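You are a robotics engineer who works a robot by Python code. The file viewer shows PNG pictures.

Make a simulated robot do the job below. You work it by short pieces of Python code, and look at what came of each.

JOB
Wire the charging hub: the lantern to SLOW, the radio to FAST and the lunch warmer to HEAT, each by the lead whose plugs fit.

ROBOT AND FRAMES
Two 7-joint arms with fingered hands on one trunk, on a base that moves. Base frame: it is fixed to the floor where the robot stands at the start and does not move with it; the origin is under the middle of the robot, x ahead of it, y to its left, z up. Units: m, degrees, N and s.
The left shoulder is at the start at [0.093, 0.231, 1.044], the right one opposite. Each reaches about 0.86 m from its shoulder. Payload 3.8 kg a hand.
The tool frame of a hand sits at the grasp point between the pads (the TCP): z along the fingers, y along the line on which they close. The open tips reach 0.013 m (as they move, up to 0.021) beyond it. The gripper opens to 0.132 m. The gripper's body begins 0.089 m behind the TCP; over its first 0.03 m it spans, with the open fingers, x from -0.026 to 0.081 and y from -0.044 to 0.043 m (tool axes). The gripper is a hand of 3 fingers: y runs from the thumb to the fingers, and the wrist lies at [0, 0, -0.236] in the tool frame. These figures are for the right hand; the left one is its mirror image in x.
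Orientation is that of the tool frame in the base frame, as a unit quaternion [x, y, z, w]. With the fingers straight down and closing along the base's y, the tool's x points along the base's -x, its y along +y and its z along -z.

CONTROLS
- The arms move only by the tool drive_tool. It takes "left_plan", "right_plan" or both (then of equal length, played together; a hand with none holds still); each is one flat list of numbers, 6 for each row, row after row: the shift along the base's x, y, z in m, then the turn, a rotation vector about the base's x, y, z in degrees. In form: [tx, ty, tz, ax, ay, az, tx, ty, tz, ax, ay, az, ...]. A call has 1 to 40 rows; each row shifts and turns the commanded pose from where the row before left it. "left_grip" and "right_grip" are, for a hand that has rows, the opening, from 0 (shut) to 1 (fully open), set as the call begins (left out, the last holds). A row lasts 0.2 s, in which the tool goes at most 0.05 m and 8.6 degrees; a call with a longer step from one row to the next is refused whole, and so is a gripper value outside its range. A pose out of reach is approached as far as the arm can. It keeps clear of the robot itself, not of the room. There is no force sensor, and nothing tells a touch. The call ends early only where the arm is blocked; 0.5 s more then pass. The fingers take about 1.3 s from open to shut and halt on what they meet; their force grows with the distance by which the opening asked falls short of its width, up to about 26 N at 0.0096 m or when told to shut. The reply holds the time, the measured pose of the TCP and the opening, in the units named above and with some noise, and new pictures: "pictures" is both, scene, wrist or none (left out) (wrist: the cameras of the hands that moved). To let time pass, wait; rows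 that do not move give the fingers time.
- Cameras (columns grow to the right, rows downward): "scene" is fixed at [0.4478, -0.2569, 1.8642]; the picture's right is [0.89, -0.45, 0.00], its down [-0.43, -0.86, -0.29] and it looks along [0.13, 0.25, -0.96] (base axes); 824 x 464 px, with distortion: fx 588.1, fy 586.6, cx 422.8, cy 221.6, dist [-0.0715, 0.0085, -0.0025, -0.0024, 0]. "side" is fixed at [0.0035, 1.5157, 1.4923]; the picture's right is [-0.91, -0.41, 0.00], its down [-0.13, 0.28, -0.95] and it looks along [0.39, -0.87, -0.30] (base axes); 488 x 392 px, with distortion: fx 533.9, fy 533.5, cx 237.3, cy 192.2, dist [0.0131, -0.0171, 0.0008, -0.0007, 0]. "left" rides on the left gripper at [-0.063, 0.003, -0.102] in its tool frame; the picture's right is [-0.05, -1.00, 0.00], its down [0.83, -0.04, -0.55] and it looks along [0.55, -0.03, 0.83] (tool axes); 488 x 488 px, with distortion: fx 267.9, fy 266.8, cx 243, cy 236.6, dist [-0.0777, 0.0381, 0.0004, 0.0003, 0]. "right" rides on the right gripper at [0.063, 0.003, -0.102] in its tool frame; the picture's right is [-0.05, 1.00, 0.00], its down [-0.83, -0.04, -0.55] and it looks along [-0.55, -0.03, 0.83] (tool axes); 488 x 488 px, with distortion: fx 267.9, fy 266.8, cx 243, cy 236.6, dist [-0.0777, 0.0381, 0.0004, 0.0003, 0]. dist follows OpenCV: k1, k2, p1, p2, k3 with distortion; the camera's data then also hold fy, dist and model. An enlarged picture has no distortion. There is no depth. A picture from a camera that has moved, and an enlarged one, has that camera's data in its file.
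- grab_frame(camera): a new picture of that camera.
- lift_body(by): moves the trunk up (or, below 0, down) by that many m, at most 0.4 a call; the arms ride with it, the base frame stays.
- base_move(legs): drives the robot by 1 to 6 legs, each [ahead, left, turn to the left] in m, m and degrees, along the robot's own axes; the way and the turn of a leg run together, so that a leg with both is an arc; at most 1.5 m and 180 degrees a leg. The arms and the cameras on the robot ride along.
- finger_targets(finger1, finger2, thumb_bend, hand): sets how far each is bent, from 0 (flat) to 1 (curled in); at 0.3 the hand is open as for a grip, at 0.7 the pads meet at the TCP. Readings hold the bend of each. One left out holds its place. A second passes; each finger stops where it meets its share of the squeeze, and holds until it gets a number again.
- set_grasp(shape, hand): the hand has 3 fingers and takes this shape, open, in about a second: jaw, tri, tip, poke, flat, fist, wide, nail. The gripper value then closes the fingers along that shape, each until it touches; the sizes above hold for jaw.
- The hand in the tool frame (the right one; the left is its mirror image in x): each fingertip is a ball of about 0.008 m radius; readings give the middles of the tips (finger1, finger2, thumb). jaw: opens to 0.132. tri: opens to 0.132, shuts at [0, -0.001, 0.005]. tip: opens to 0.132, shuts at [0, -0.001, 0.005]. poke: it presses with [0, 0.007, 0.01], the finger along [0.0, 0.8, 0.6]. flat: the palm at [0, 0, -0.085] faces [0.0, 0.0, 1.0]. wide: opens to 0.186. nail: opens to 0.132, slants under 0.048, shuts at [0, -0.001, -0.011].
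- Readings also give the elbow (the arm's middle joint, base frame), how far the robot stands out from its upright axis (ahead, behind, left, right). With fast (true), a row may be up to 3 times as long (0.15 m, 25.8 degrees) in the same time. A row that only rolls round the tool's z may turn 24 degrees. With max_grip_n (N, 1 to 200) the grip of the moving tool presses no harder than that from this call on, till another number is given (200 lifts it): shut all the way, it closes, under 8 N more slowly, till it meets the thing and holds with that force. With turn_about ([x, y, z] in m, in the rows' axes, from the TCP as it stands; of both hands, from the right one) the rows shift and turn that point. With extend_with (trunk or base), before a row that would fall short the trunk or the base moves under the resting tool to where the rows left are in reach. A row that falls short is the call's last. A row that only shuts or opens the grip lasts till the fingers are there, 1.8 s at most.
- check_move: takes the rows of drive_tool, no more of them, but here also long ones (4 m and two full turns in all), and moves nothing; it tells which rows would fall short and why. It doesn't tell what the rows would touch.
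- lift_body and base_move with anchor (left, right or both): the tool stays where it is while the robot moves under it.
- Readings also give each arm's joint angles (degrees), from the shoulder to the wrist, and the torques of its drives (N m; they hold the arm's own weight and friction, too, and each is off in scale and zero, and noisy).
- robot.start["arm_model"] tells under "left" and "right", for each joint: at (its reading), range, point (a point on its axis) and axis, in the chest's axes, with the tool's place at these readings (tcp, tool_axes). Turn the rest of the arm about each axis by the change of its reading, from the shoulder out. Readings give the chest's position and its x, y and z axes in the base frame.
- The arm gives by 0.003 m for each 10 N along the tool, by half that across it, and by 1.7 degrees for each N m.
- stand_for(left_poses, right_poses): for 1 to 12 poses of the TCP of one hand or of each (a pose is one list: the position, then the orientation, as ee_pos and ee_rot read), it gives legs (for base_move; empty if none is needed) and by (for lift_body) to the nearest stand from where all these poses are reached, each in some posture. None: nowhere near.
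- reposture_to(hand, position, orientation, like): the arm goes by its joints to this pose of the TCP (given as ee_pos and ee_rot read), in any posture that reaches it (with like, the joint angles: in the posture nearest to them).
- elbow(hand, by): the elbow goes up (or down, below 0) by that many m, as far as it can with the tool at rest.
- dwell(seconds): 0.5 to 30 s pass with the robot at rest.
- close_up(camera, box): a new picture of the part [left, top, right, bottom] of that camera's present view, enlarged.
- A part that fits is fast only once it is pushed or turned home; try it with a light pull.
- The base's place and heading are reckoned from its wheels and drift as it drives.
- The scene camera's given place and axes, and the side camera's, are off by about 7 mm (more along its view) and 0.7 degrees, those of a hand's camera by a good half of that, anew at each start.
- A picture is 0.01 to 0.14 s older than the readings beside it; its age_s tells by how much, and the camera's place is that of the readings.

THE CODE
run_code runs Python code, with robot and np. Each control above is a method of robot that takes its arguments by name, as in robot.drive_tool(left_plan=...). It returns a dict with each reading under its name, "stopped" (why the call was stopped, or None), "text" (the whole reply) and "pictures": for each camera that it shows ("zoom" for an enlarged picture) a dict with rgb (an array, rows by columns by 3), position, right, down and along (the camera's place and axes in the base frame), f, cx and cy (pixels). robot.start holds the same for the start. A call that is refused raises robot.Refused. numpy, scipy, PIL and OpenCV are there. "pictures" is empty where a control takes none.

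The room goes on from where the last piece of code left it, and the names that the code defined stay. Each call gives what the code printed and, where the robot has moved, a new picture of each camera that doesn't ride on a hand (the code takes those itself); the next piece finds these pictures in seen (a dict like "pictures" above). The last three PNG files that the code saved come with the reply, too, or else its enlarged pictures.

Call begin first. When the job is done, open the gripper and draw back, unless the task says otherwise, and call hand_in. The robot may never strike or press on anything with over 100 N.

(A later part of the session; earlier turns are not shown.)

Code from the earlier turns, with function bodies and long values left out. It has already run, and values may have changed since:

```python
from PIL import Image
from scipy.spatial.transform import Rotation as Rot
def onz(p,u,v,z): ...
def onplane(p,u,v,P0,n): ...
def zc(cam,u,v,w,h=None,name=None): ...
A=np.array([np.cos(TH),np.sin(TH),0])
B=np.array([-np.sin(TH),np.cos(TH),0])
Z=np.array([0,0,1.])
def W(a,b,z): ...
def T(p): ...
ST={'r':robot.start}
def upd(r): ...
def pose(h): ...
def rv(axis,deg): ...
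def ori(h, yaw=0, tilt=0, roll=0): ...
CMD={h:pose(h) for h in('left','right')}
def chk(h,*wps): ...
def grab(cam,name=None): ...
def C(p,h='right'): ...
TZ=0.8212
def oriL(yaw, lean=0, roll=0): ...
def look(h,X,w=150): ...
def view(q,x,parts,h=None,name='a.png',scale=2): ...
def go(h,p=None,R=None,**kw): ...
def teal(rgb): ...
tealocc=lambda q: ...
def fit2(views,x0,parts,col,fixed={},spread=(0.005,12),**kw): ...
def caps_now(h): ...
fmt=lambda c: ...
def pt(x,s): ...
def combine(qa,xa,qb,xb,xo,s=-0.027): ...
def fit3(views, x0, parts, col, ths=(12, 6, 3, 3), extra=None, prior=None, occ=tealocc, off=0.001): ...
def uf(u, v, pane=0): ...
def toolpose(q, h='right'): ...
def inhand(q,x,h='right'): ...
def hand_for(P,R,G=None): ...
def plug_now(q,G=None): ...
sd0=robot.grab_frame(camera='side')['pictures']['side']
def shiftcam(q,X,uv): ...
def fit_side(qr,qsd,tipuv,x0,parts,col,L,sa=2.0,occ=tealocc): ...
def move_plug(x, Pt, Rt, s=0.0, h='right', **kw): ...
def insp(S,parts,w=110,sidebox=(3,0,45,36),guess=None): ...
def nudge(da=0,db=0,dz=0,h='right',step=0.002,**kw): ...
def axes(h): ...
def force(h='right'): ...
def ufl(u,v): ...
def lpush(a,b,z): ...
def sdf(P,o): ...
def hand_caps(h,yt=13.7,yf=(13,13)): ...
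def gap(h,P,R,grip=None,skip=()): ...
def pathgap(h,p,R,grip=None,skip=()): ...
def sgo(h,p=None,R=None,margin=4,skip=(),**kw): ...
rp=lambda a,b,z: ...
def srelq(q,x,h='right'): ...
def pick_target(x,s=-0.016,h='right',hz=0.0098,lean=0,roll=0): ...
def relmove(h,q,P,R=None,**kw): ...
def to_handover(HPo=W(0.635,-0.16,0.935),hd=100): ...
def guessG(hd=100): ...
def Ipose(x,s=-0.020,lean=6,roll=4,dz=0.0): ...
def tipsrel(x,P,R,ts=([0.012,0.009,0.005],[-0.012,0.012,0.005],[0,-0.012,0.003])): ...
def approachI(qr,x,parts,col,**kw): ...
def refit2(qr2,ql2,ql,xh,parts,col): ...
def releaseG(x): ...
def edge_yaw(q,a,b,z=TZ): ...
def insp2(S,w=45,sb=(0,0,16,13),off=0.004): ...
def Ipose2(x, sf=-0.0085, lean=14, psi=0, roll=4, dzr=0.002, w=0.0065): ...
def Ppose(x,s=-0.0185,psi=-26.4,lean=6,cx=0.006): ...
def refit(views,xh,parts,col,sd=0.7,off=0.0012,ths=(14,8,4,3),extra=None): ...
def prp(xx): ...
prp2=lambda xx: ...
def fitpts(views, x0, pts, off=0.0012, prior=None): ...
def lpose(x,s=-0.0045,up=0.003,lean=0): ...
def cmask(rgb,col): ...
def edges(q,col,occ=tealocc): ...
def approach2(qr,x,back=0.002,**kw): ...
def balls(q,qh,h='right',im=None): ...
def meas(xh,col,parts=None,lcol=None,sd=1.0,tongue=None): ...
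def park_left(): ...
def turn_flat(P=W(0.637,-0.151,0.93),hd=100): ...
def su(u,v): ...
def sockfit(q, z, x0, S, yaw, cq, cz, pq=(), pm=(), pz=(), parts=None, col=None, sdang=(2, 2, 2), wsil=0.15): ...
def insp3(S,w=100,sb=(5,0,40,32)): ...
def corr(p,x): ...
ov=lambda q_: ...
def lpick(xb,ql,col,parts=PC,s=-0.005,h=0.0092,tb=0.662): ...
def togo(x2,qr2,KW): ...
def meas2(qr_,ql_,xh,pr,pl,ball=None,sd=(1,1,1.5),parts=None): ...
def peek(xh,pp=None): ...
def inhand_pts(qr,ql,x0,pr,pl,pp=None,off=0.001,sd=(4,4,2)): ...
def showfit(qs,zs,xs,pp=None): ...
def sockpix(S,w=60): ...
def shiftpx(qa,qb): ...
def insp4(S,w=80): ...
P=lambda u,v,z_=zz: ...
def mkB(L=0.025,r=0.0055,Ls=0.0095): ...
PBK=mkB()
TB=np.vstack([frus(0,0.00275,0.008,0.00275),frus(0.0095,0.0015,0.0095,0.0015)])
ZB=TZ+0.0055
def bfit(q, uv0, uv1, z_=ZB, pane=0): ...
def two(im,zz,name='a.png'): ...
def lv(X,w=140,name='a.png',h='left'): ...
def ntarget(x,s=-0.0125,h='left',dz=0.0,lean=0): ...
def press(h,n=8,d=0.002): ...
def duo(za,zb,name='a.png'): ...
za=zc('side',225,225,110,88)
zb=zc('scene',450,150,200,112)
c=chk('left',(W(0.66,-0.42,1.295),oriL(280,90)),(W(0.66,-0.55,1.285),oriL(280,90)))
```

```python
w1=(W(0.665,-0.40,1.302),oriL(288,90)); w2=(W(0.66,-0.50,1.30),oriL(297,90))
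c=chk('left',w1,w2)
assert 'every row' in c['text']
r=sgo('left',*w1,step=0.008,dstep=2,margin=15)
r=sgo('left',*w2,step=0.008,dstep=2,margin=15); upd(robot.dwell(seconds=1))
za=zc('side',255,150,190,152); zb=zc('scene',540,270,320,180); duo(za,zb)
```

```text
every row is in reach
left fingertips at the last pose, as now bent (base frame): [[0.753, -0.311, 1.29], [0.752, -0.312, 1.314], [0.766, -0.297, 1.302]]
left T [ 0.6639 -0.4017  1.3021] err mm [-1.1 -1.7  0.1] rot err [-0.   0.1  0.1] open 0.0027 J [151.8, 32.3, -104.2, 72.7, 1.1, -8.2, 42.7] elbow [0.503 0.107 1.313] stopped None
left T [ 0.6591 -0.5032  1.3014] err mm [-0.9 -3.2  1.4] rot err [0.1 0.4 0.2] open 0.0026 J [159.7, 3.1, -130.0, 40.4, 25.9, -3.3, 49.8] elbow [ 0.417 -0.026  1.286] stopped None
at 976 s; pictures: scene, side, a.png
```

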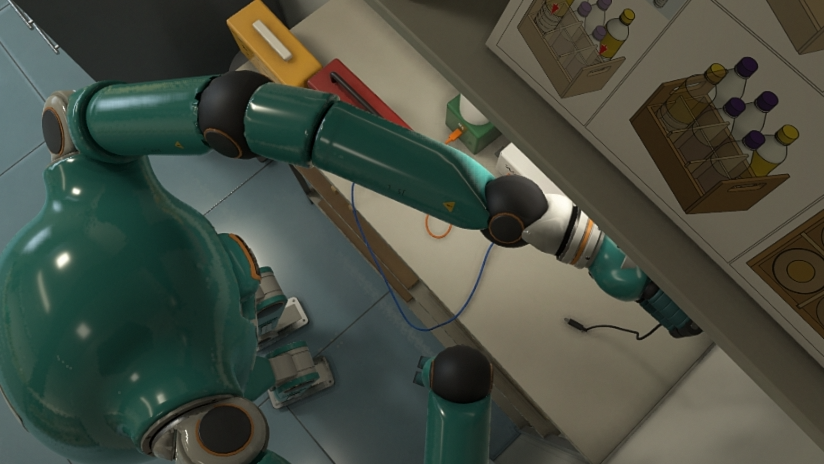

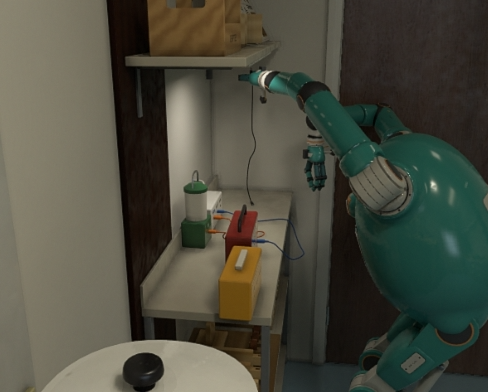

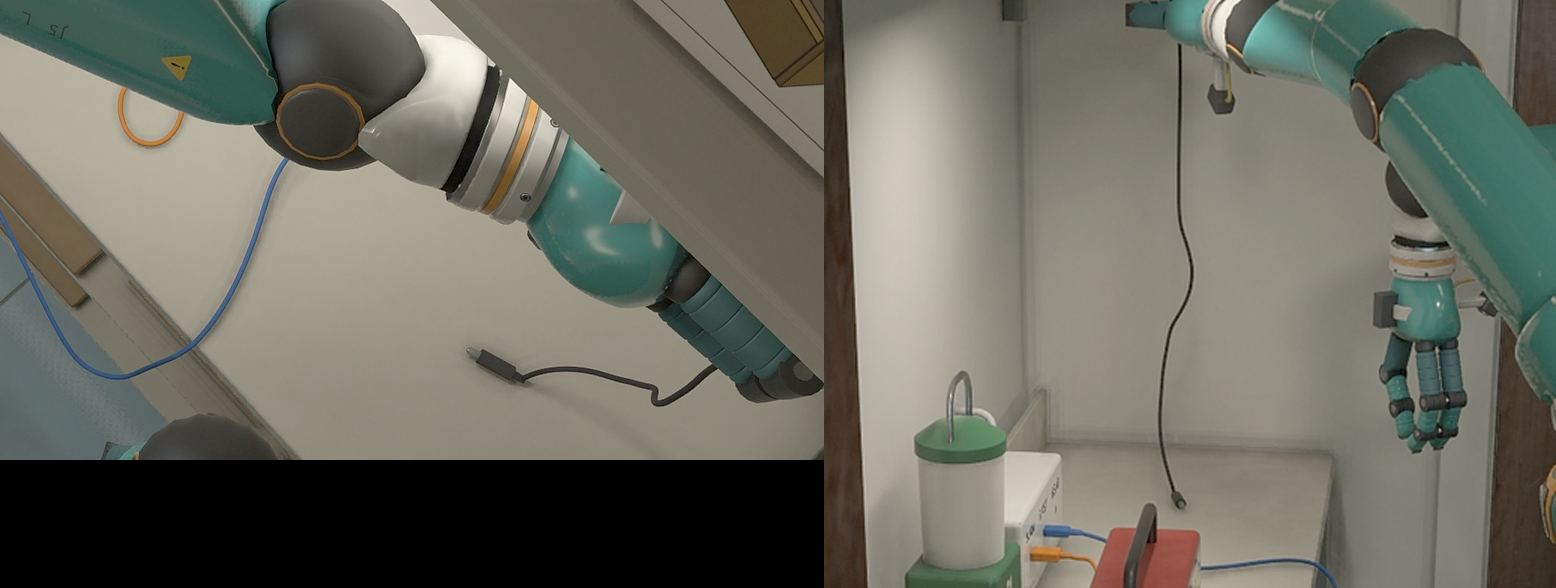

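```python
am=robot.start['arm_model']; print(am['right']['range'],am['left']['range'])
w1=(W(0.56,-0.55,1.298),oriL(287,90))
c=chk('left',w1)
assert 'every row' in c['text']
r=sgo('left',*w1,step=0.008,dstep=2,margin=15); upd(robot.dwell(seconds=1))
za=zc('side',255,150,190,152); zb=zc('scene',560,320,240,135); duo(za,zb)
```

```text
[[-66.0, 170.0], [-23.0, 147.0], [-147.0, 147.0], [2.0, 144.0], [-164.0, 164.0], [-115.0, 115.0], [-172.0, 172.0]] [[-66.0, 170.0], [-23.0, 147.0], [-147.0, 147.0], [2.0, 144.0], [-164.0, 164.0], [-115.0, 115.0], [-172.0, 172.0]]
every row is in reach
left fingertips at the last pose, as now bent (base frame): [[0.67, -0.382, 1.287], [0.668, -0.383, 1.311], [0.686, -0.371, 1.299]]
left T [ 0.5558 -0.5503  1.3006] err mm [-4.2 -0.3  2.6] rot err [0.2 0.2 0.4] open 0.0026 J [161.0, -0.6, -119.1, 40.6, 22.1, -2.8, 47.0] elbow [ 0.397 -0.042  1.287] stopped None
at 981 s; pictures: scene, side, a.png
```

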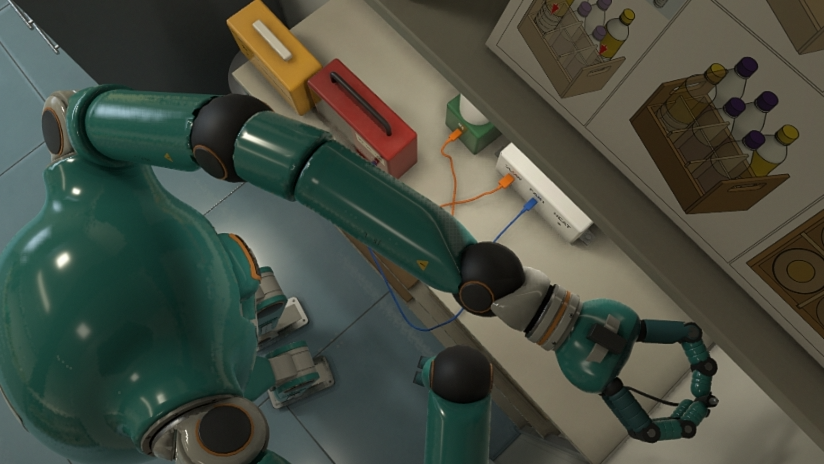

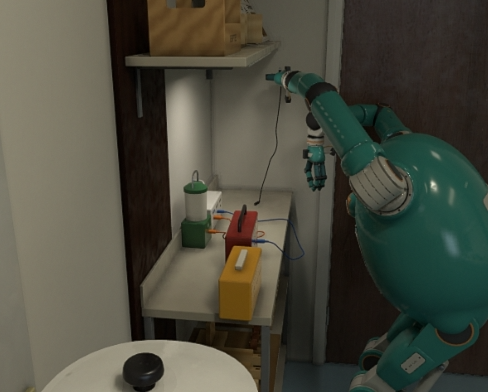

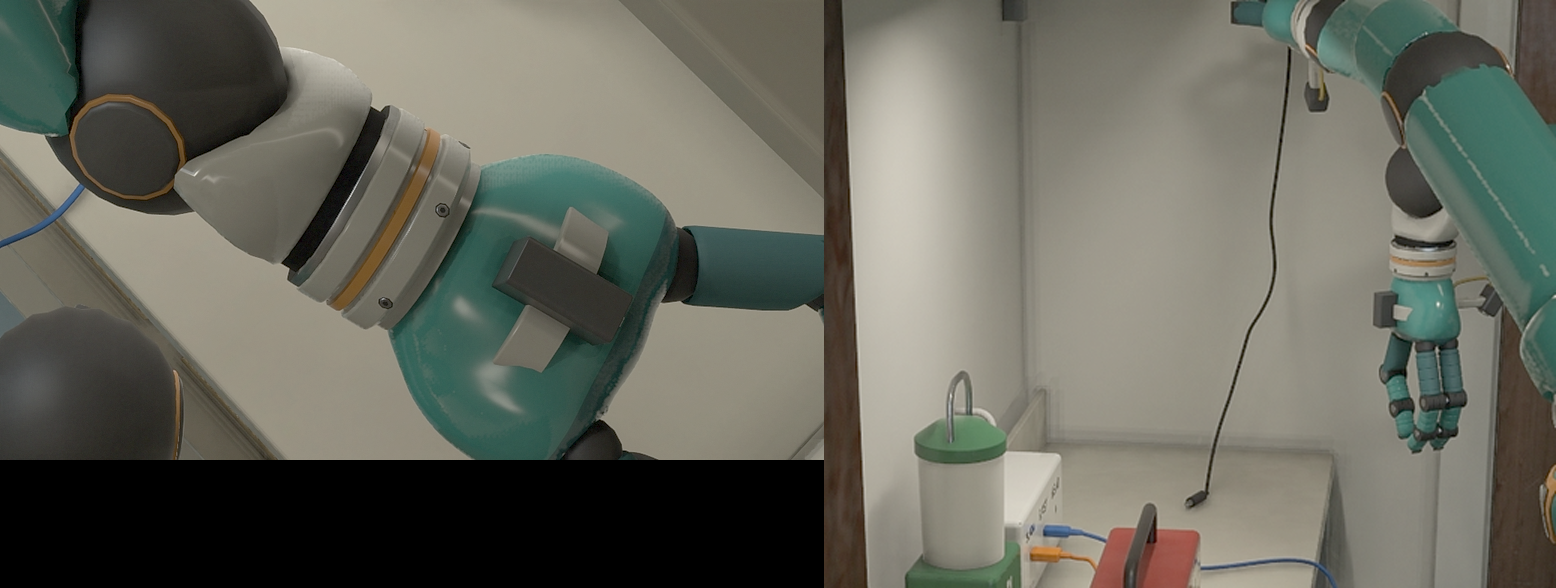

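```python
wps=[(W(0.60,-0.56,1.24),oriL(290,90)),(W(0.66,-0.54,1.16),oriL(295,90)),(W(0.71,-0.48,1.08),oriL(297,80))]
c=chk('left',*wps)
assert 'every row' in c['text']
for p_,R_ in wps: r=sgo('left',p_,R_,step=0.010,dstep=3,margin=15)
upd(robot.dwell(seconds=1))
za=zc('side',255,170,150,120); zb=zc('scene',560,320,240,135); duo(za,zb)
view(C(grab('left'),'left'),None,None,name='b.png')
```

```text
every row is in reach
left fingertips at the last pose, as now bent (base frame): [[0.794, -0.276, 1.071], [0.796, -0.281, 1.095], [0.809, -0.264, 1.083]]
left T [ 0.6013 -0.5598  1.2414] err mm [1.3 0.2 1.4] rot err [-0.  -0.   0.3] open 0.0026 J [150.9, -4.7, -116.6, 32.8, 17.3, -4.9, 43.1] elbow [ 0.42  -0.055  1.233] stopped None
left T [ 0.6594 -0.5403  1.1609] err mm [-0.6 -0.3  0.9] rot err [0.2 0.3 0.2] open 0.0026 J [138.9, -1.8, -107.6, 36.3, 3.8, -13.1, 39.8] elbow [ 0.46  -0.045  1.184] stopped None
left T [ 0.7096 -0.4796  1.0811] err mm [-0.4  0.4  1.1] rot err [0.2 0.2 0.2] open 0.0026 J [136.8, 8.7, -113.2, 51.2, 8.5, -13.1, 37.2] elbow [ 0.502 -0.004  1.197] stopped None
at 993 s; pictures: scene, side, a.png, b.png
```

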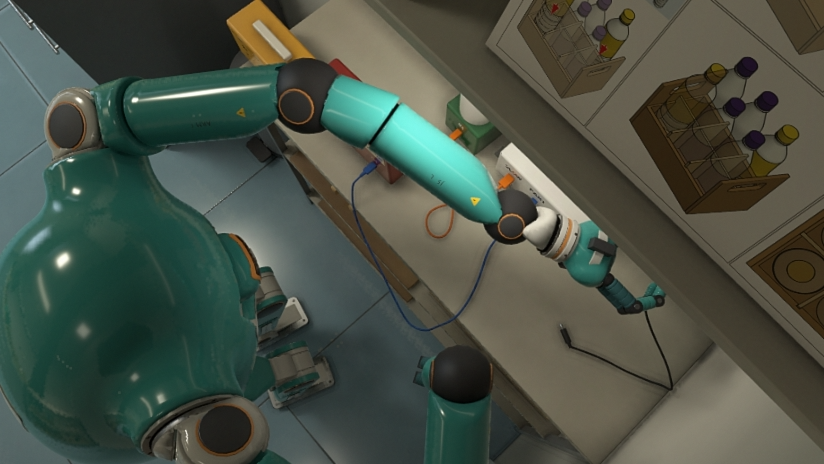

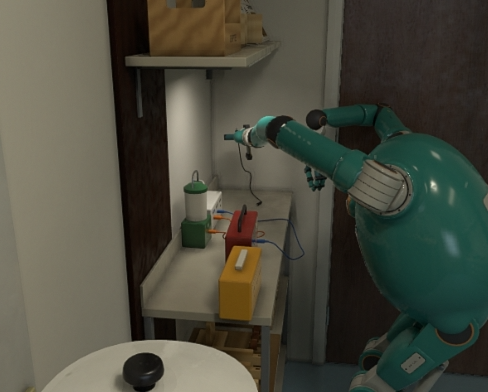

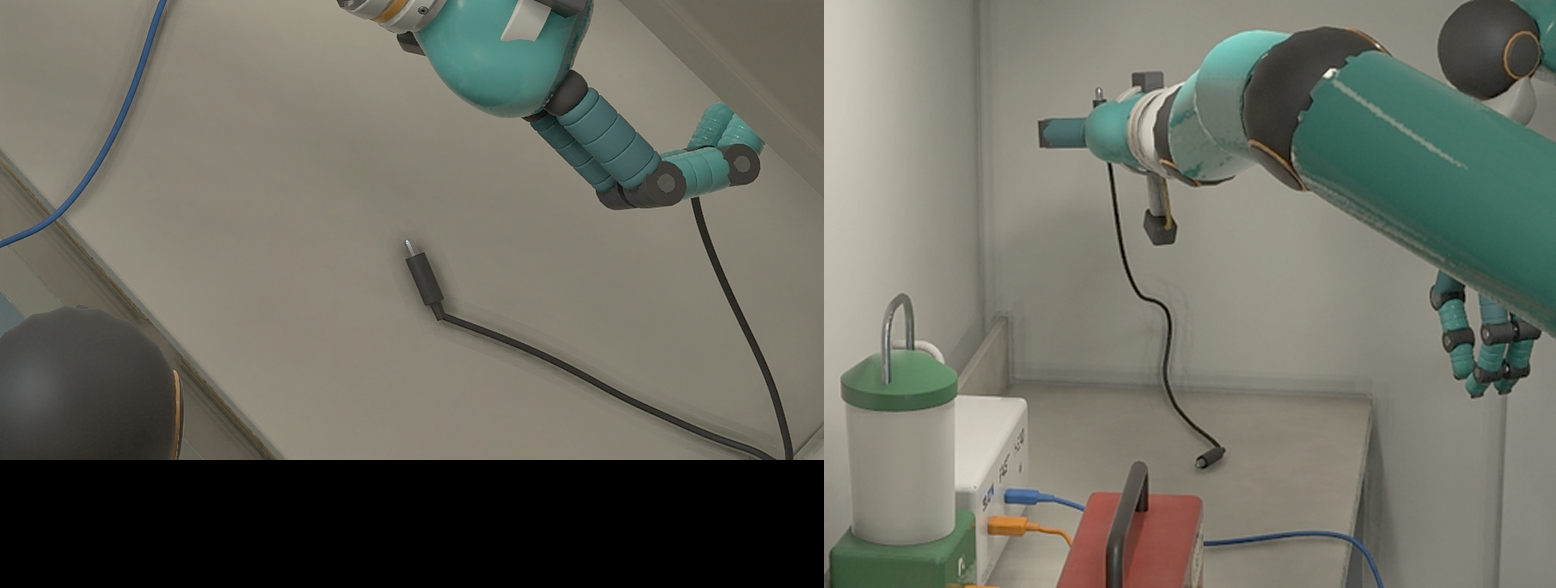

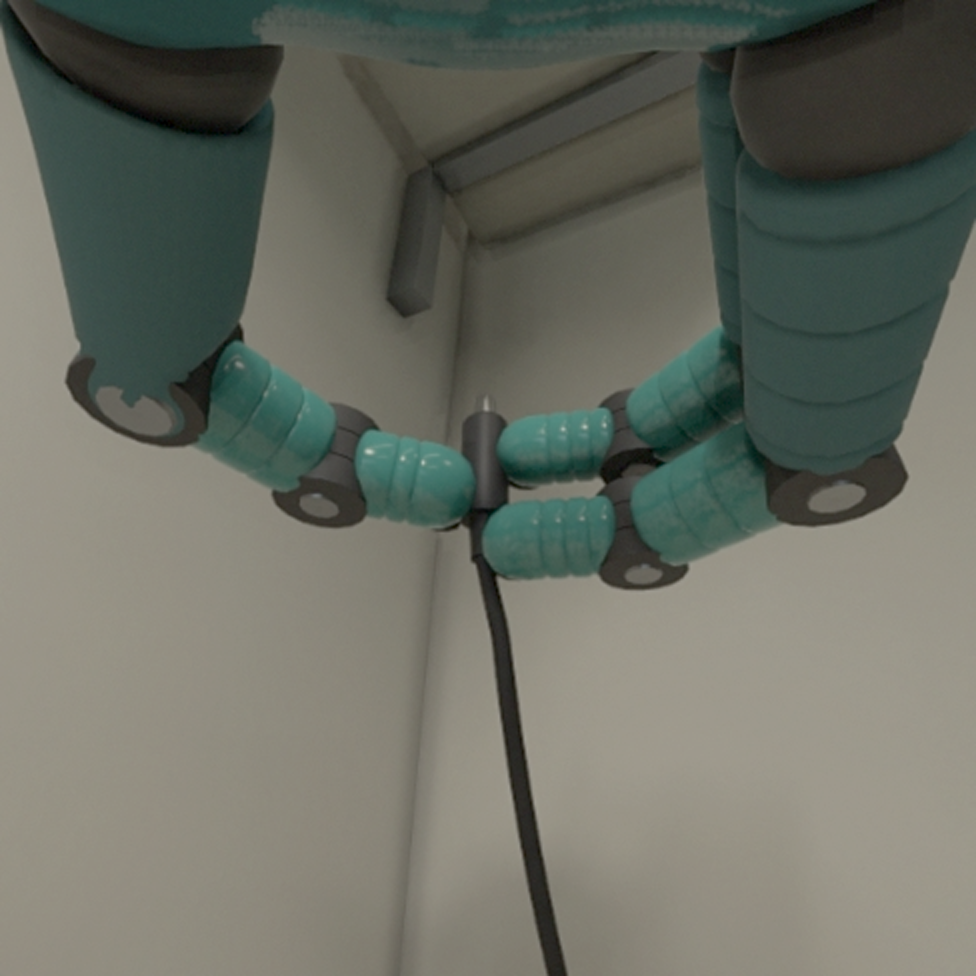

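```python
Rc=CMD['left'][1]; R1=rv(Rc[:,2],90)@Rc; R1b=rv(Rc[:,2],-90)@Rc
R1=R1 if R1[:,0]@A<0 else R1b; print(T(R1[:,0]))
wps=[(W(0.67,-0.45,1.07),R1),(W(0.68,-0.38,1.03),rv(R1[:,0],35 if (rv(R1[:,0],35)@R1)[2,2]<R1[2,2] else -35)@R1),(W(0.67,-0.27,0.97),oriL(150)),(W(0.63,-0.25,0.90),oriL(110)),(W(0.588,-0.24,0.86),oriL(92))]
c=chk('left',*wps)
for p_,R_ in wps: print(gap('left',p_,R_)[:2])
```

```text
[-0.891 -0.454  0.   ]
left hand would fall short: row 3 (row 3: the arm is stretched; short by 0.009 m and 6.0 degrees; another posture of the arm reaches the last pose; with extend_with the robot looks for a place from which the rows are in reach)
left fingertips at the last pose, as now bent (base frame): [[0.639, -0.09, 0.871], [0.633, -0.066, 0.871], [0.617, -0.084, 0.872]]
[(130.3, 'wall', 'cam'), (156.2, 'hub', 'f12')]
[(105.8, 'wall', 'cam'), (126.1, 'hub', 'f10')]
[(76.3, 'wall', 'cam'), (79.0, 'hub', 'f10')]
[(57.7, 'plugF', 'f11'), (64.9, 'table', 'th0')]
[(24.9, 'table', 'th0'), (73.7, 'plugF', 'f12')]
at 993 s; pictures: scene, side
```

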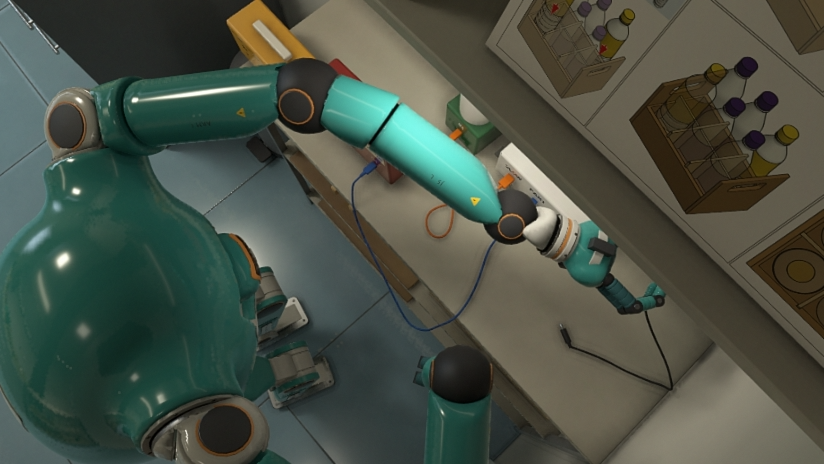

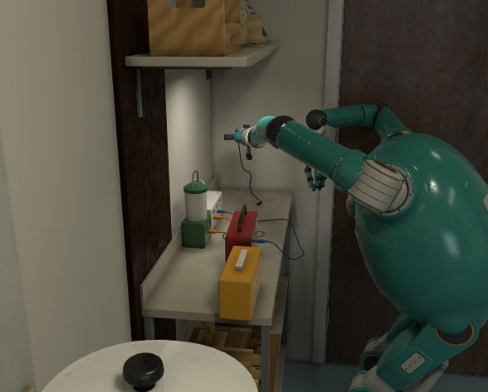

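```python
def oriT(az,tilt,yaw):  # vertical left hand at this yaw, then tipped so that the fingers point towards azimuth az by tilt
    d=np.cos(np.radians(az))*A+np.sin(np.radians(az))*B
    return rv(np.cross(-Z,d),tilt)@oriL(yaw)
print(np.degrees(Rot.from_matrix(oriT(297,80,297)@oriL(297,80).T).magnitude()))
wps=[(W(0.68,-0.42,1.05),oriT(285,60,285)),(W(0.68,-0.39,1.02),oriT(285,50,200)),(W(0.68,-0.33,0.98),oriT(285,35,150)),(W(0.65,-0.28,0.92),oriT(285,15,115)),(W(0.588,-0.24,0.86),oriL(92))]
c=chk('left',*wps)
for p_,R_ in wps: print(gap('left',p_,R_)[:2])
if 'every row' in c['text']:
    for p_,R_ in wps: r=sgo('left',p_,R_,step=0.010,dstep=5,margin=15)
    upd(robot.dwell(seconds=1))
    za=zc('side',255,170,150,120); zb=zc('scene',540,300,320,180); duo(za,zb)
    view(C(grab('left'),'left'),None,None,name='b.png')
```

```text
1.659446169767742e-14
every row is in reach
left fingertips at the last pose, as now bent (base frame): [[0.639, -0.09, 0.871], [0.634, -0.066, 0.871], [0.617, -0.084, 0.872]]
[(100.4, 'wall', 'thj'), (160.4, 'hub', 'th1')]
[(86.6, 'wall', 'cam'), (114.6, 'hub', 'f11')]
[(83.1, 'hub', 'f10'), (86.6, 'wall', 'cam')]
[(61.6, 'plugF', 'f20'), (63.8, 'hub', 'f11')]
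[(24.9, 'table', 'th0'), (73.7, 'plugF', 'f12')]
left T [ 0.6794 -0.4188  1.0479] err mm [-0.6  1.2 -2.1] rot err [0.1 0.1 0.4] open 0.0026 J [147.8, 16.0, -127.1, 62.8, 15.6, 10.0, 39.2] elbow [0.492 0.029 1.262] stopped None
left T [ 0.6782 -0.3907  1.0188] err mm [-1.8 -0.7 -1.2] rot err [-0.4 -0.3  0.4] open 0.0025 J [145.7, 18.8, -122.3, 63.7, -22.3, 18.4, -13.4] elbow [0.508 0.042 1.258] stopped None
left T [ 0.6792 -0.3291  0.9785] err mm [-0.8  0.9 -1.5] rot err [-0.6 -0.1 -0.2] open 0.0025 J [142.0, 23.7, -115.8, 65.3, -40.8, 35.6, -52.9] elbow [0.526 0.068 1.248] stopped None
left T [ 0.6488 -0.2802  0.9173] err mm [-1.2 -0.2 -2.7] rot err [-0.2  0.4  0.1] open 0.0018 J [138.3, 19.5, -112.8, 61.6, -48.2, 56.1, -82.7] elbow [0.525 0.048 1.225] stopped None
left T [ 0.5864 -0.2388  0.8584] err mm [-1.6  1.2 -1.6] rot err [-0.5  0.3  0.2] open 0.0017 J [135.2, 15.3, -113.6, 67.5, -52.1, 63.3, -97.1] elbow [0.522 0.03  1.21 ] stopped None
at 1009 s; pictures: scene, side, a.png, b.png
```

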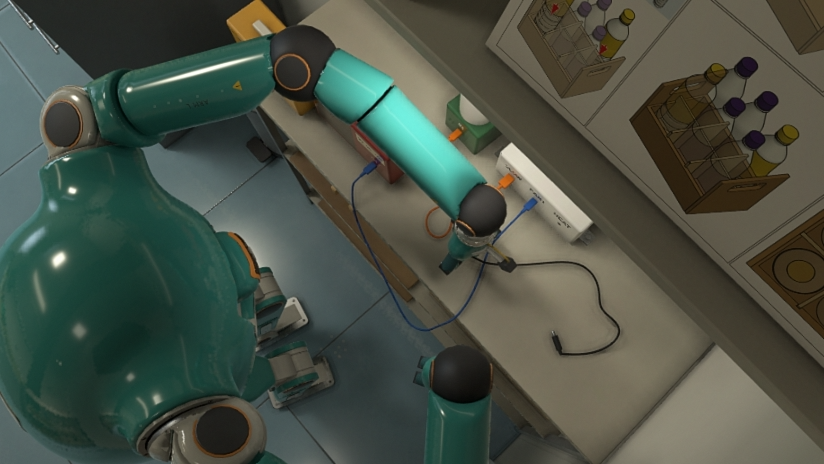

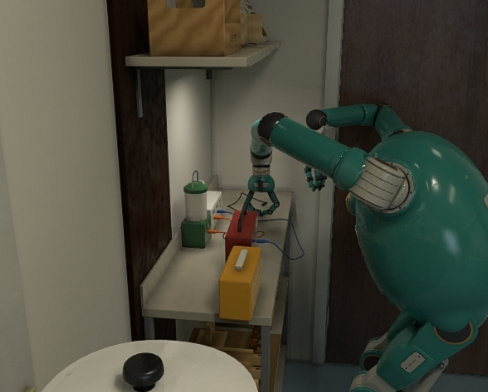

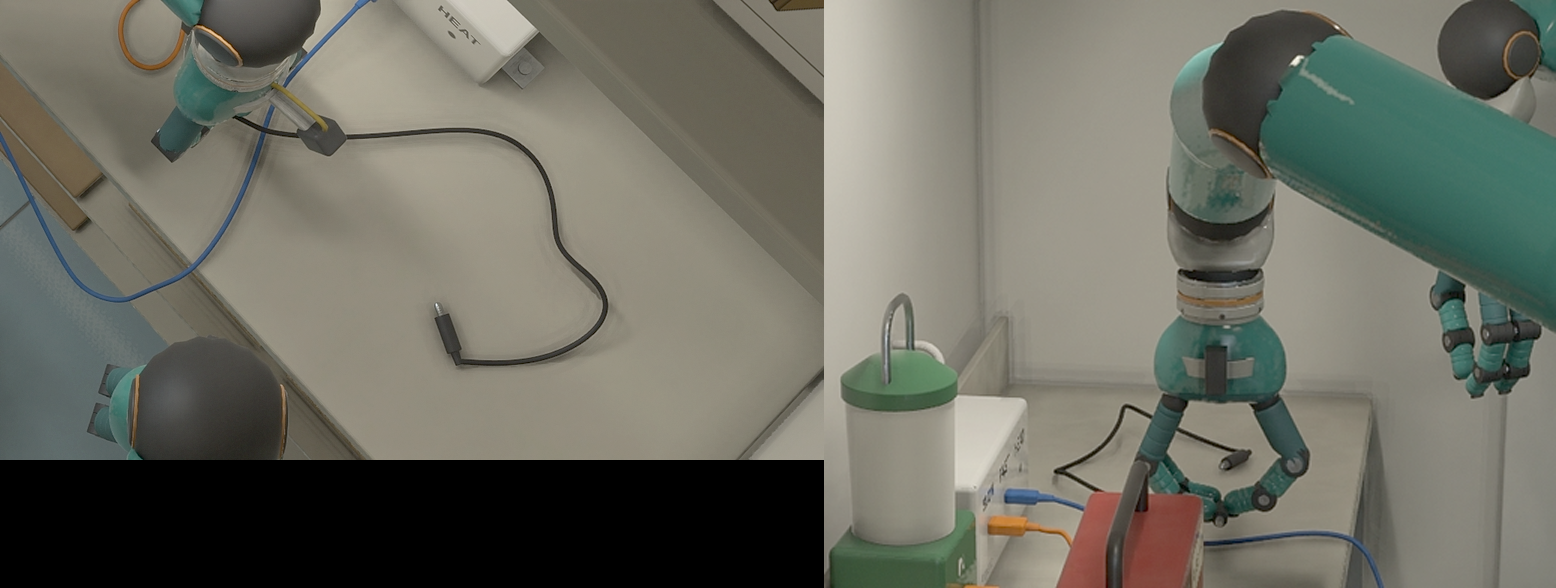

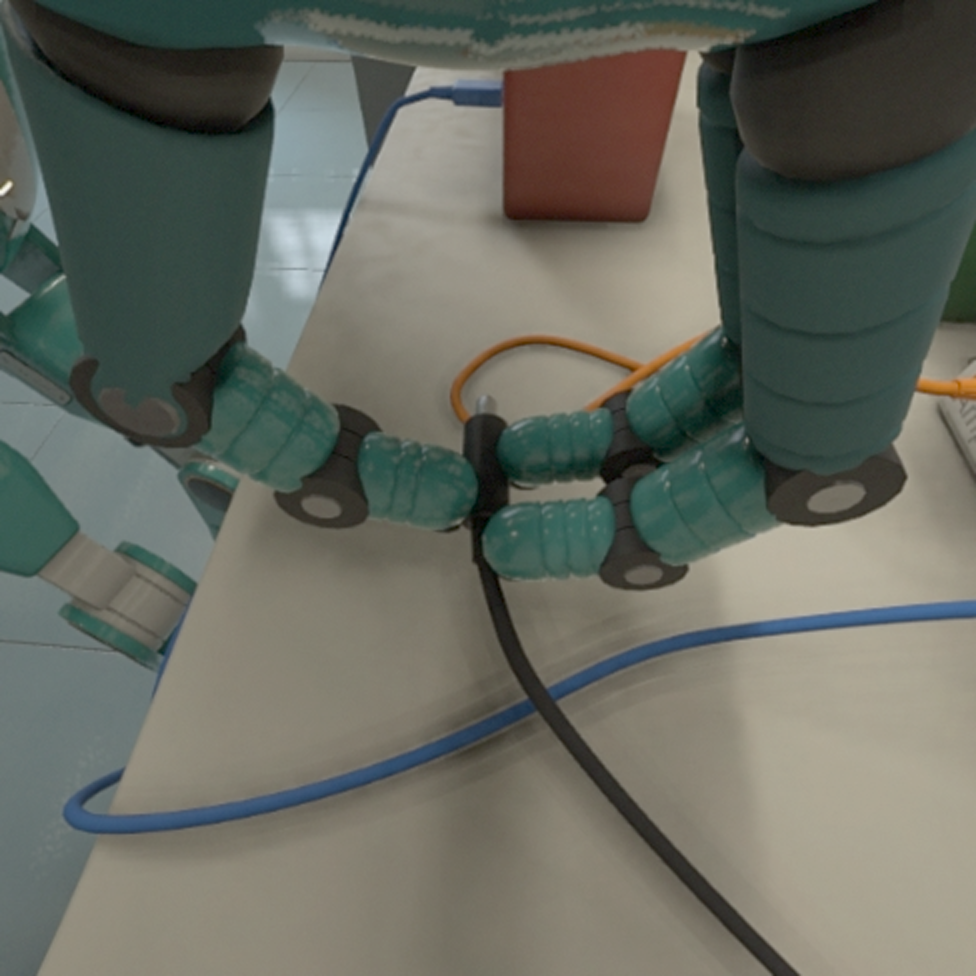

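```python
q=C(grab('left'),'left')
print('blue',[T(onz(q,*uf(u,v),TZ+0.003))[:2].round(3).tolist() for u,v in [(200,822),(380,770),(530,705),(650,650)]])
print('orange',[T(onz(q,*uf(u,v),TZ+0.002))[:2].round(3).tolist() for u,v in [(458,390),(470,420),(540,340),(600,400)]])
sgo('left',W(0.585,-0.235,0.835),oriL(85),step=0.006,skip=('table',),quiet=True)
go('left',W(0.585,-0.235,0.8255),step=0.004,quiet=True)
press('left',3,0.002)
q2=look('left',pose('left')[0]+Z*0.005,220); view(q2,None,None)
```

```text
blue [[0.527, -0.304], [0.566, -0.289], [0.6, -0.271], [0.631, -0.254]]
orange [[0.569, -0.163], [0.575, -0.178], [0.597, -0.134], [0.62, -0.164]]
0.8235 [ 0.5829 -0.233   0.8231] [-0.0107 -0.0094 -0.0119] [0.75, 0.74, 0.88] [16.98, 9.79, 6.11, -1.87]
0.8215 [ 0.5833 -0.2357  0.8193] [-0.0107 -0.0094 -0.0119] [0.75, 0.74, 0.88] [17.36, 10.33, 6.01, -1.99]
0.8195 [ 0.5842 -0.235   0.8197] [-0.0107 -0.0107 -0.0119] [0.75, 0.74, 0.88] [16.17, 9.1, 5.51, -1.63]
at 1016 s; pictures: scene, side, a.png
```

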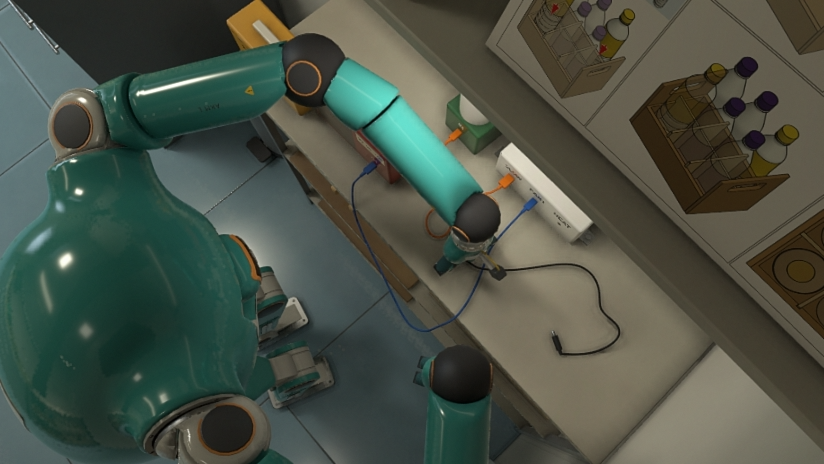

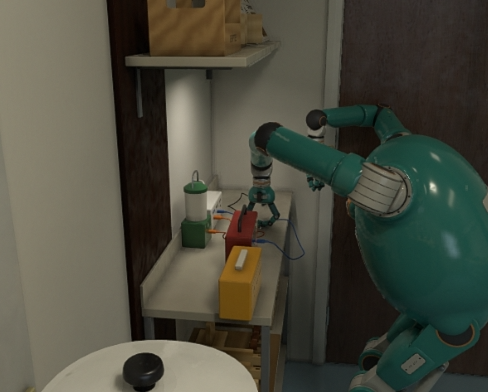

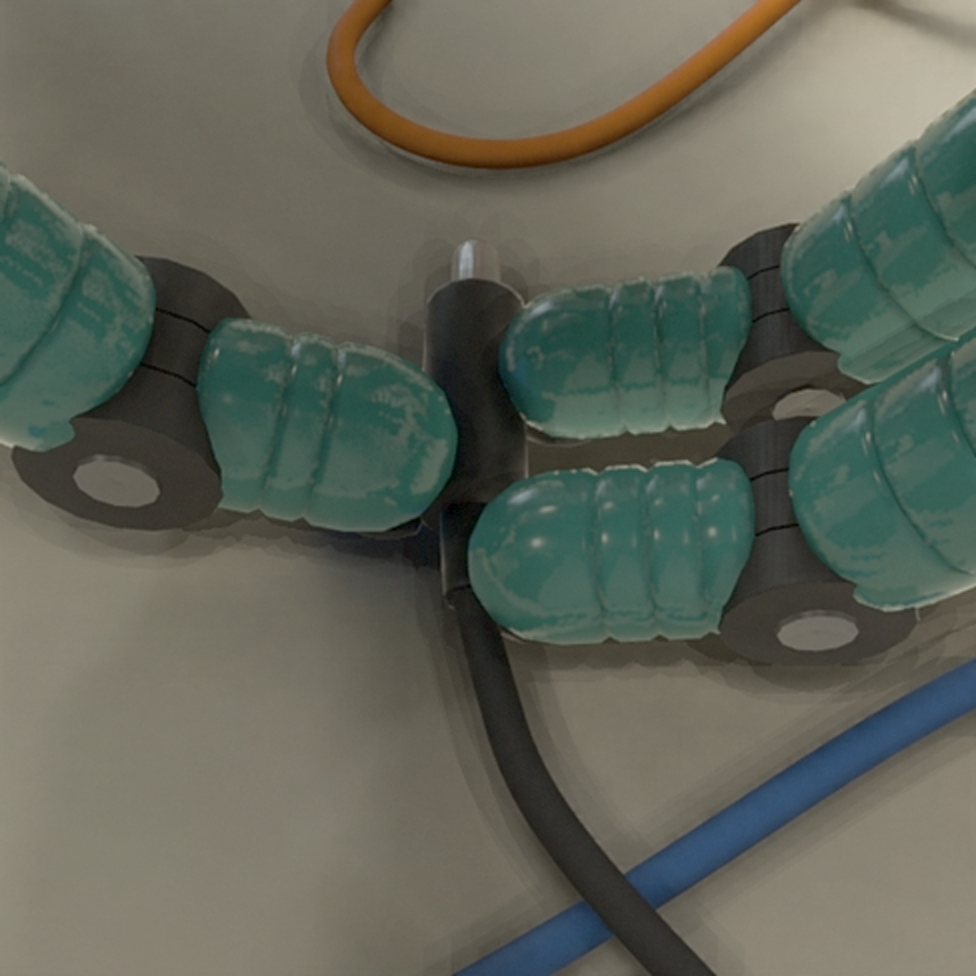

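```python
go('left',CMD['left'][0]+Z*0.001,quiet=True)
go('left',grip=0.16,quiet=True)
go('left',CMD['left'][0]+Z*0.04,step=0.008,quiet=True); upd(robot.dwell(seconds=0.5))
qa=look('left',W(0.585,-0.235,ZB),200); view(qa,None,None,name='b.png')
sgo('left',W(0.58,-0.20,1.02),step=0.02,quiet=True)
sgo('left',W(0.47,0.10,1.05),oriL(95),step=0.03)
upd(robot.set_grasp(shape='nail',hand='right')); go('right',grip=0.16,quiet=True)
xk=np.array([0.586,-0.214,ZB,85,0,0])
tg,Rg=ntarget(xk,s=-0.0205,h='right')
c=chk('right',(W(0.50,-0.32,0.96),ori('right',60)),(tg+Z*0.06,Rg),(tg,Rg))
sgo('right',W(0.50,-0.32,0.96),ori('right',60),step=0.02,quiet=True)
sgo('right',tg+Z*0.06,Rg,step=0.015,quiet=True)
sgo('right',tg+Z*0.025,Rg,step=0.008,skip=('table',)); upd(robot.dwell(seconds=0.5))
q1=look('right',pt(xk,-0.015),170); view(q1,xk,PBK+[TB])
```

```text
left T [0.4726 0.101  1.0495] err mm [ 2.6  1.  -0.5] rot err [-0.5  0.2 -0. ] open 0.0214 J [150.2, 86.9, -89.9, 136.0, -51.5, 88.2, -82.1] elbow [0.465 0.402 1.274] stopped None
every row is in reach
right fingertips at the last pose, as now bent (base frame): [[0.612, -0.091, 0.829], [0.608, -0.067, 0.83], [0.648, -0.072, 0.83]]
right T [ 0.5851 -0.2355  0.8439] err mm [ 0.9 -1.  -1. ] rot err [-0.2  0.1  0.1] open 0.0207 J [93.2, 49.9, -60.4, 100.3, 81.8, -96.2, -121.2] elbow [ 0.387 -0.46   1.051] stopped None
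at 1034 s; pictures: scene, side, b.png, a.png
```

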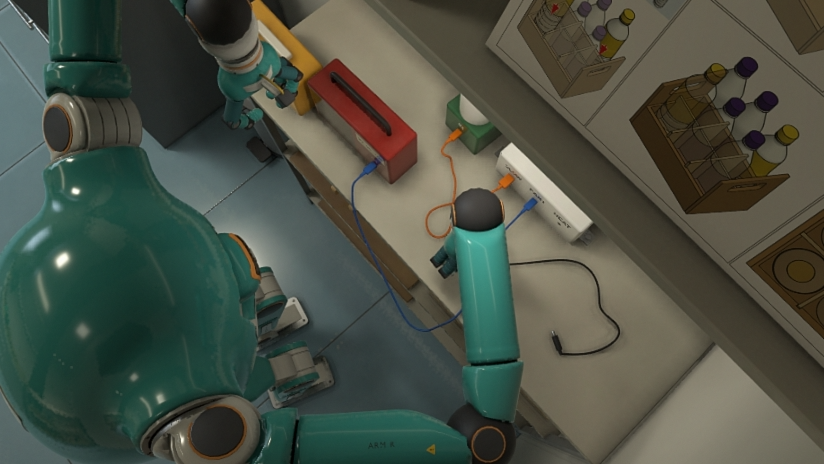

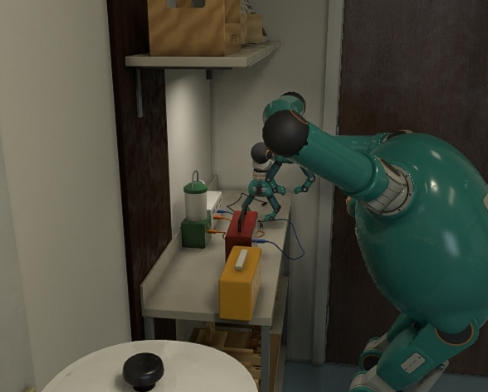

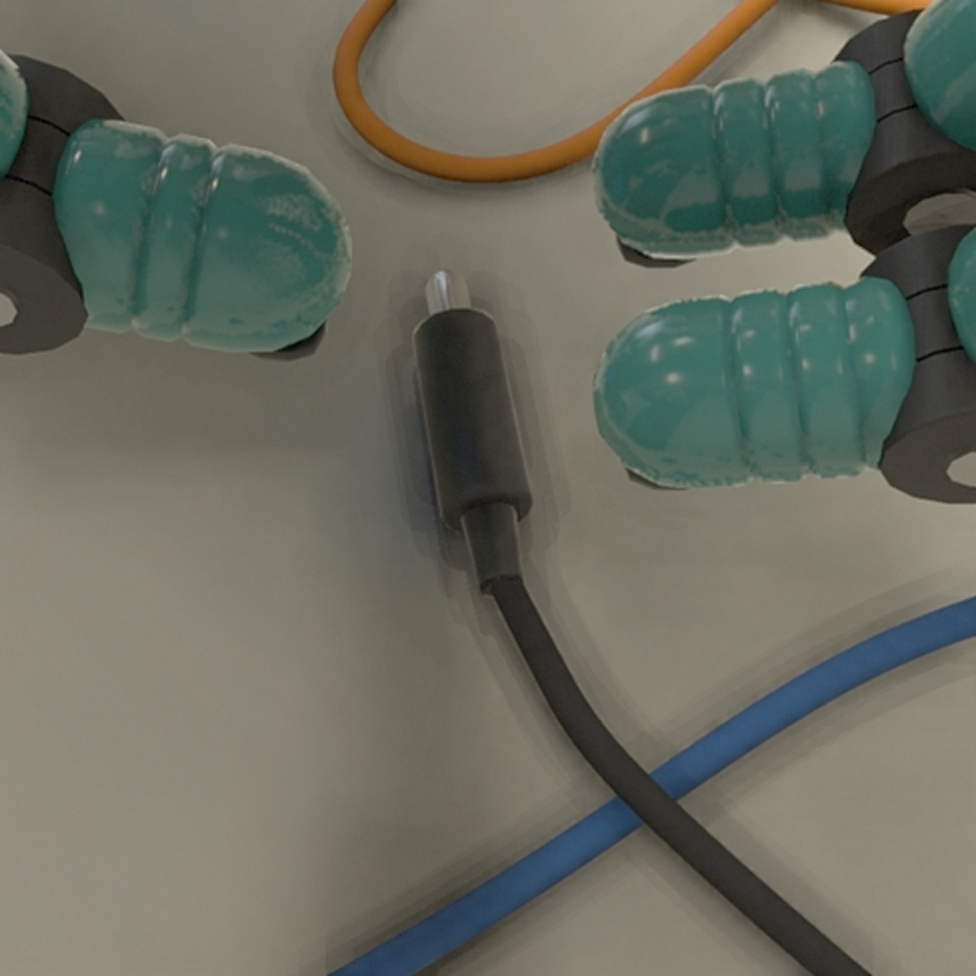

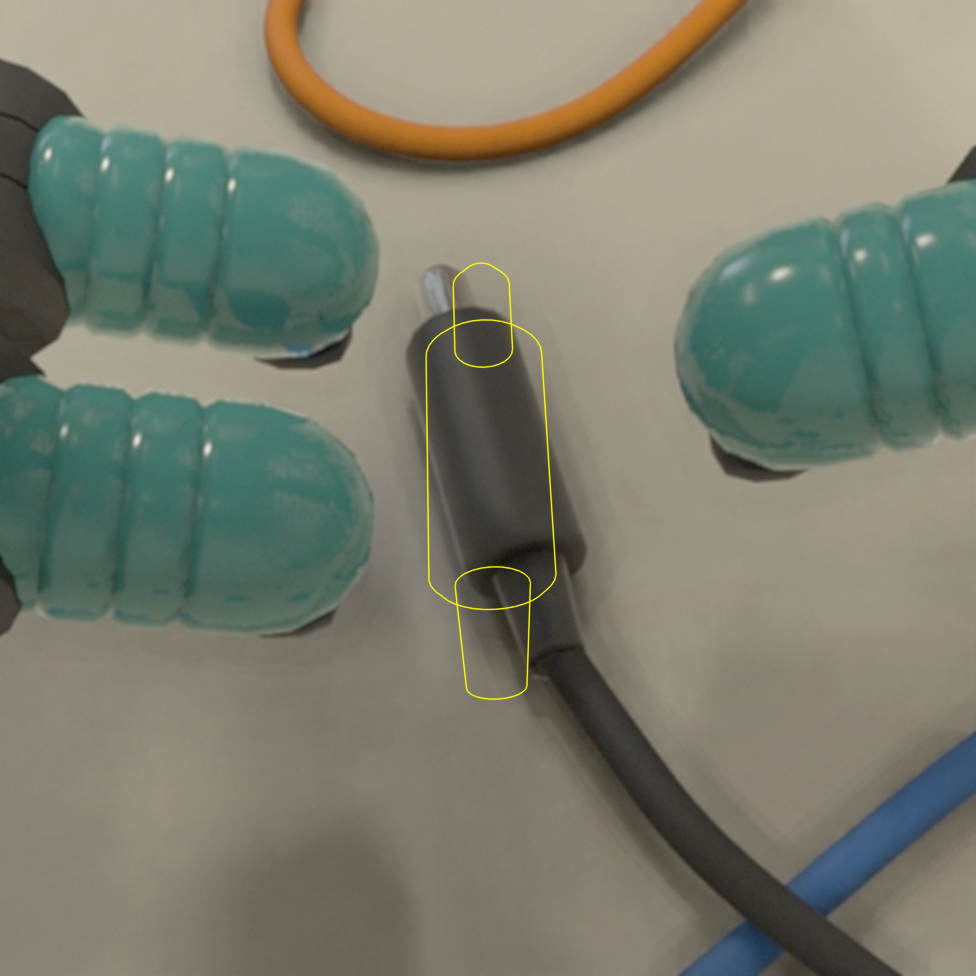

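```python
x1=bfit(q1,(462,337),(557,660)); print(x1)
tg,Rg=ntarget(x1,s=-0.0215,h='right')
relmove('right',q1,tg+Z*0.022,Rg,step=0.004,dstep=3,quiet=True)
go('right',CMD['right'][0]-Z*0.016,step=0.004,quiet=True)
press('right',4)
q2=look('right',pt(x1,-0.015),160); Image.fromarray(balls(q2,q2,im=view(q2,x1,PBK+[TB],name=None))).save('a.png')
```

```text
len 34.8
[ 0.5842 -0.2122  0.8267 96.8537  0.      0.    ]
0.8253 [ 0.5867 -0.2332  0.8237] [-0.0111 -0.0114 -0.0119] [0.69, 0.69, 0.53] [15.62, 5.36, 6.36, 1.93]
0.8233 [ 0.586  -0.2339  0.8221] [-0.0111 -0.0114 -0.0119] [0.69, 0.69, 0.53] [15.47, 5.14, 6.36, 1.76]
0.8213 [ 0.5865 -0.2337  0.8215] [-0.0111 -0.0114 -0.0119] [0.69, 0.69, 0.53] [15.25, 4.36, 6.41, 2.16]
0.8193 [ 0.5877 -0.2343  0.8181] [-0.0111 -0.0114 -0.0119] [0.69, 0.69, 0.53] [15.78, 4.71, 6.31, 1.69]
at 1041 s; pictures: scene, side, a.png
```

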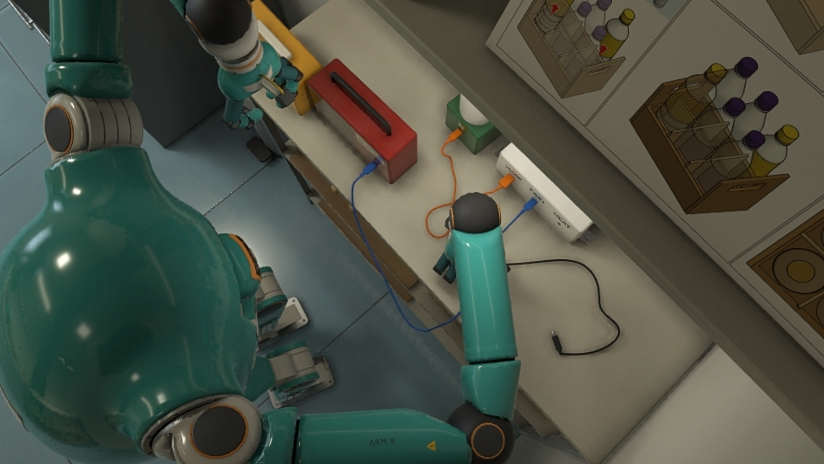

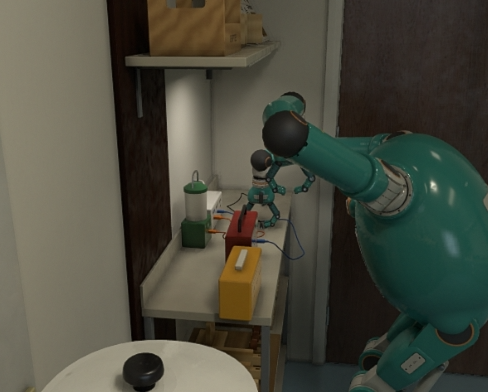

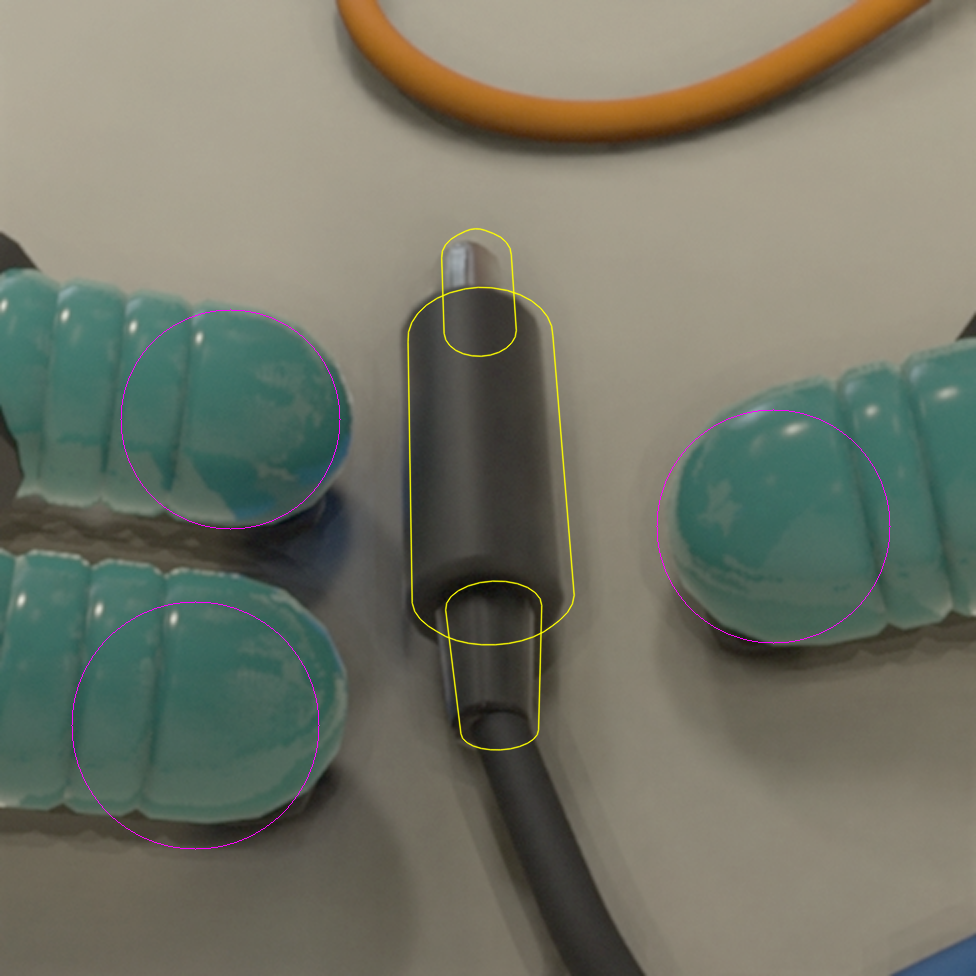

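```python
def press2(h,n=6,d=0.001,drop=1.2):
    upd(robot.dwell(seconds=0.5)); t0=np.array(ST['r'][h+'_joint torques'][:3])
    for i in range(n):
        go(h,CMD[h][0]-Z*d,step=d,quiet=True); upd(robot.dwell(seconds=0.5)); r=ST['r']; t=np.array(r[h+'_joint torques'][:3])
        print(T(CMD[h][0])[2].round(4),T(pose(h)[0]),np.array(r[h+'_fingertips'])[:,2],t)
        if (t0-t)[[0,2]].sum()>drop*1.6: return True
    return False
print(press2('right',6))
q2=look('right',pt(x1,-0.015),160); Image.fromarray(balls(q2,q2,im=view(q2,x1,PBK+[TB],name=None))).save('a.png')
```

```text
0.8183 [ 0.587  -0.2339  0.8168] [-0.0111 -0.0114 -0.0119] [15.16  4.65  6.33]
0.8173 [ 0.5871 -0.2339  0.8164] [-0.0111 -0.0114 -0.0119] [14.38  4.73  5.68]
0.8163 [ 0.5882 -0.2346  0.8174] [-0.0111 -0.0105 -0.0119] [13.31  3.87  4.89]
True
at 1045 s; pictures: scene, side, a.png
```

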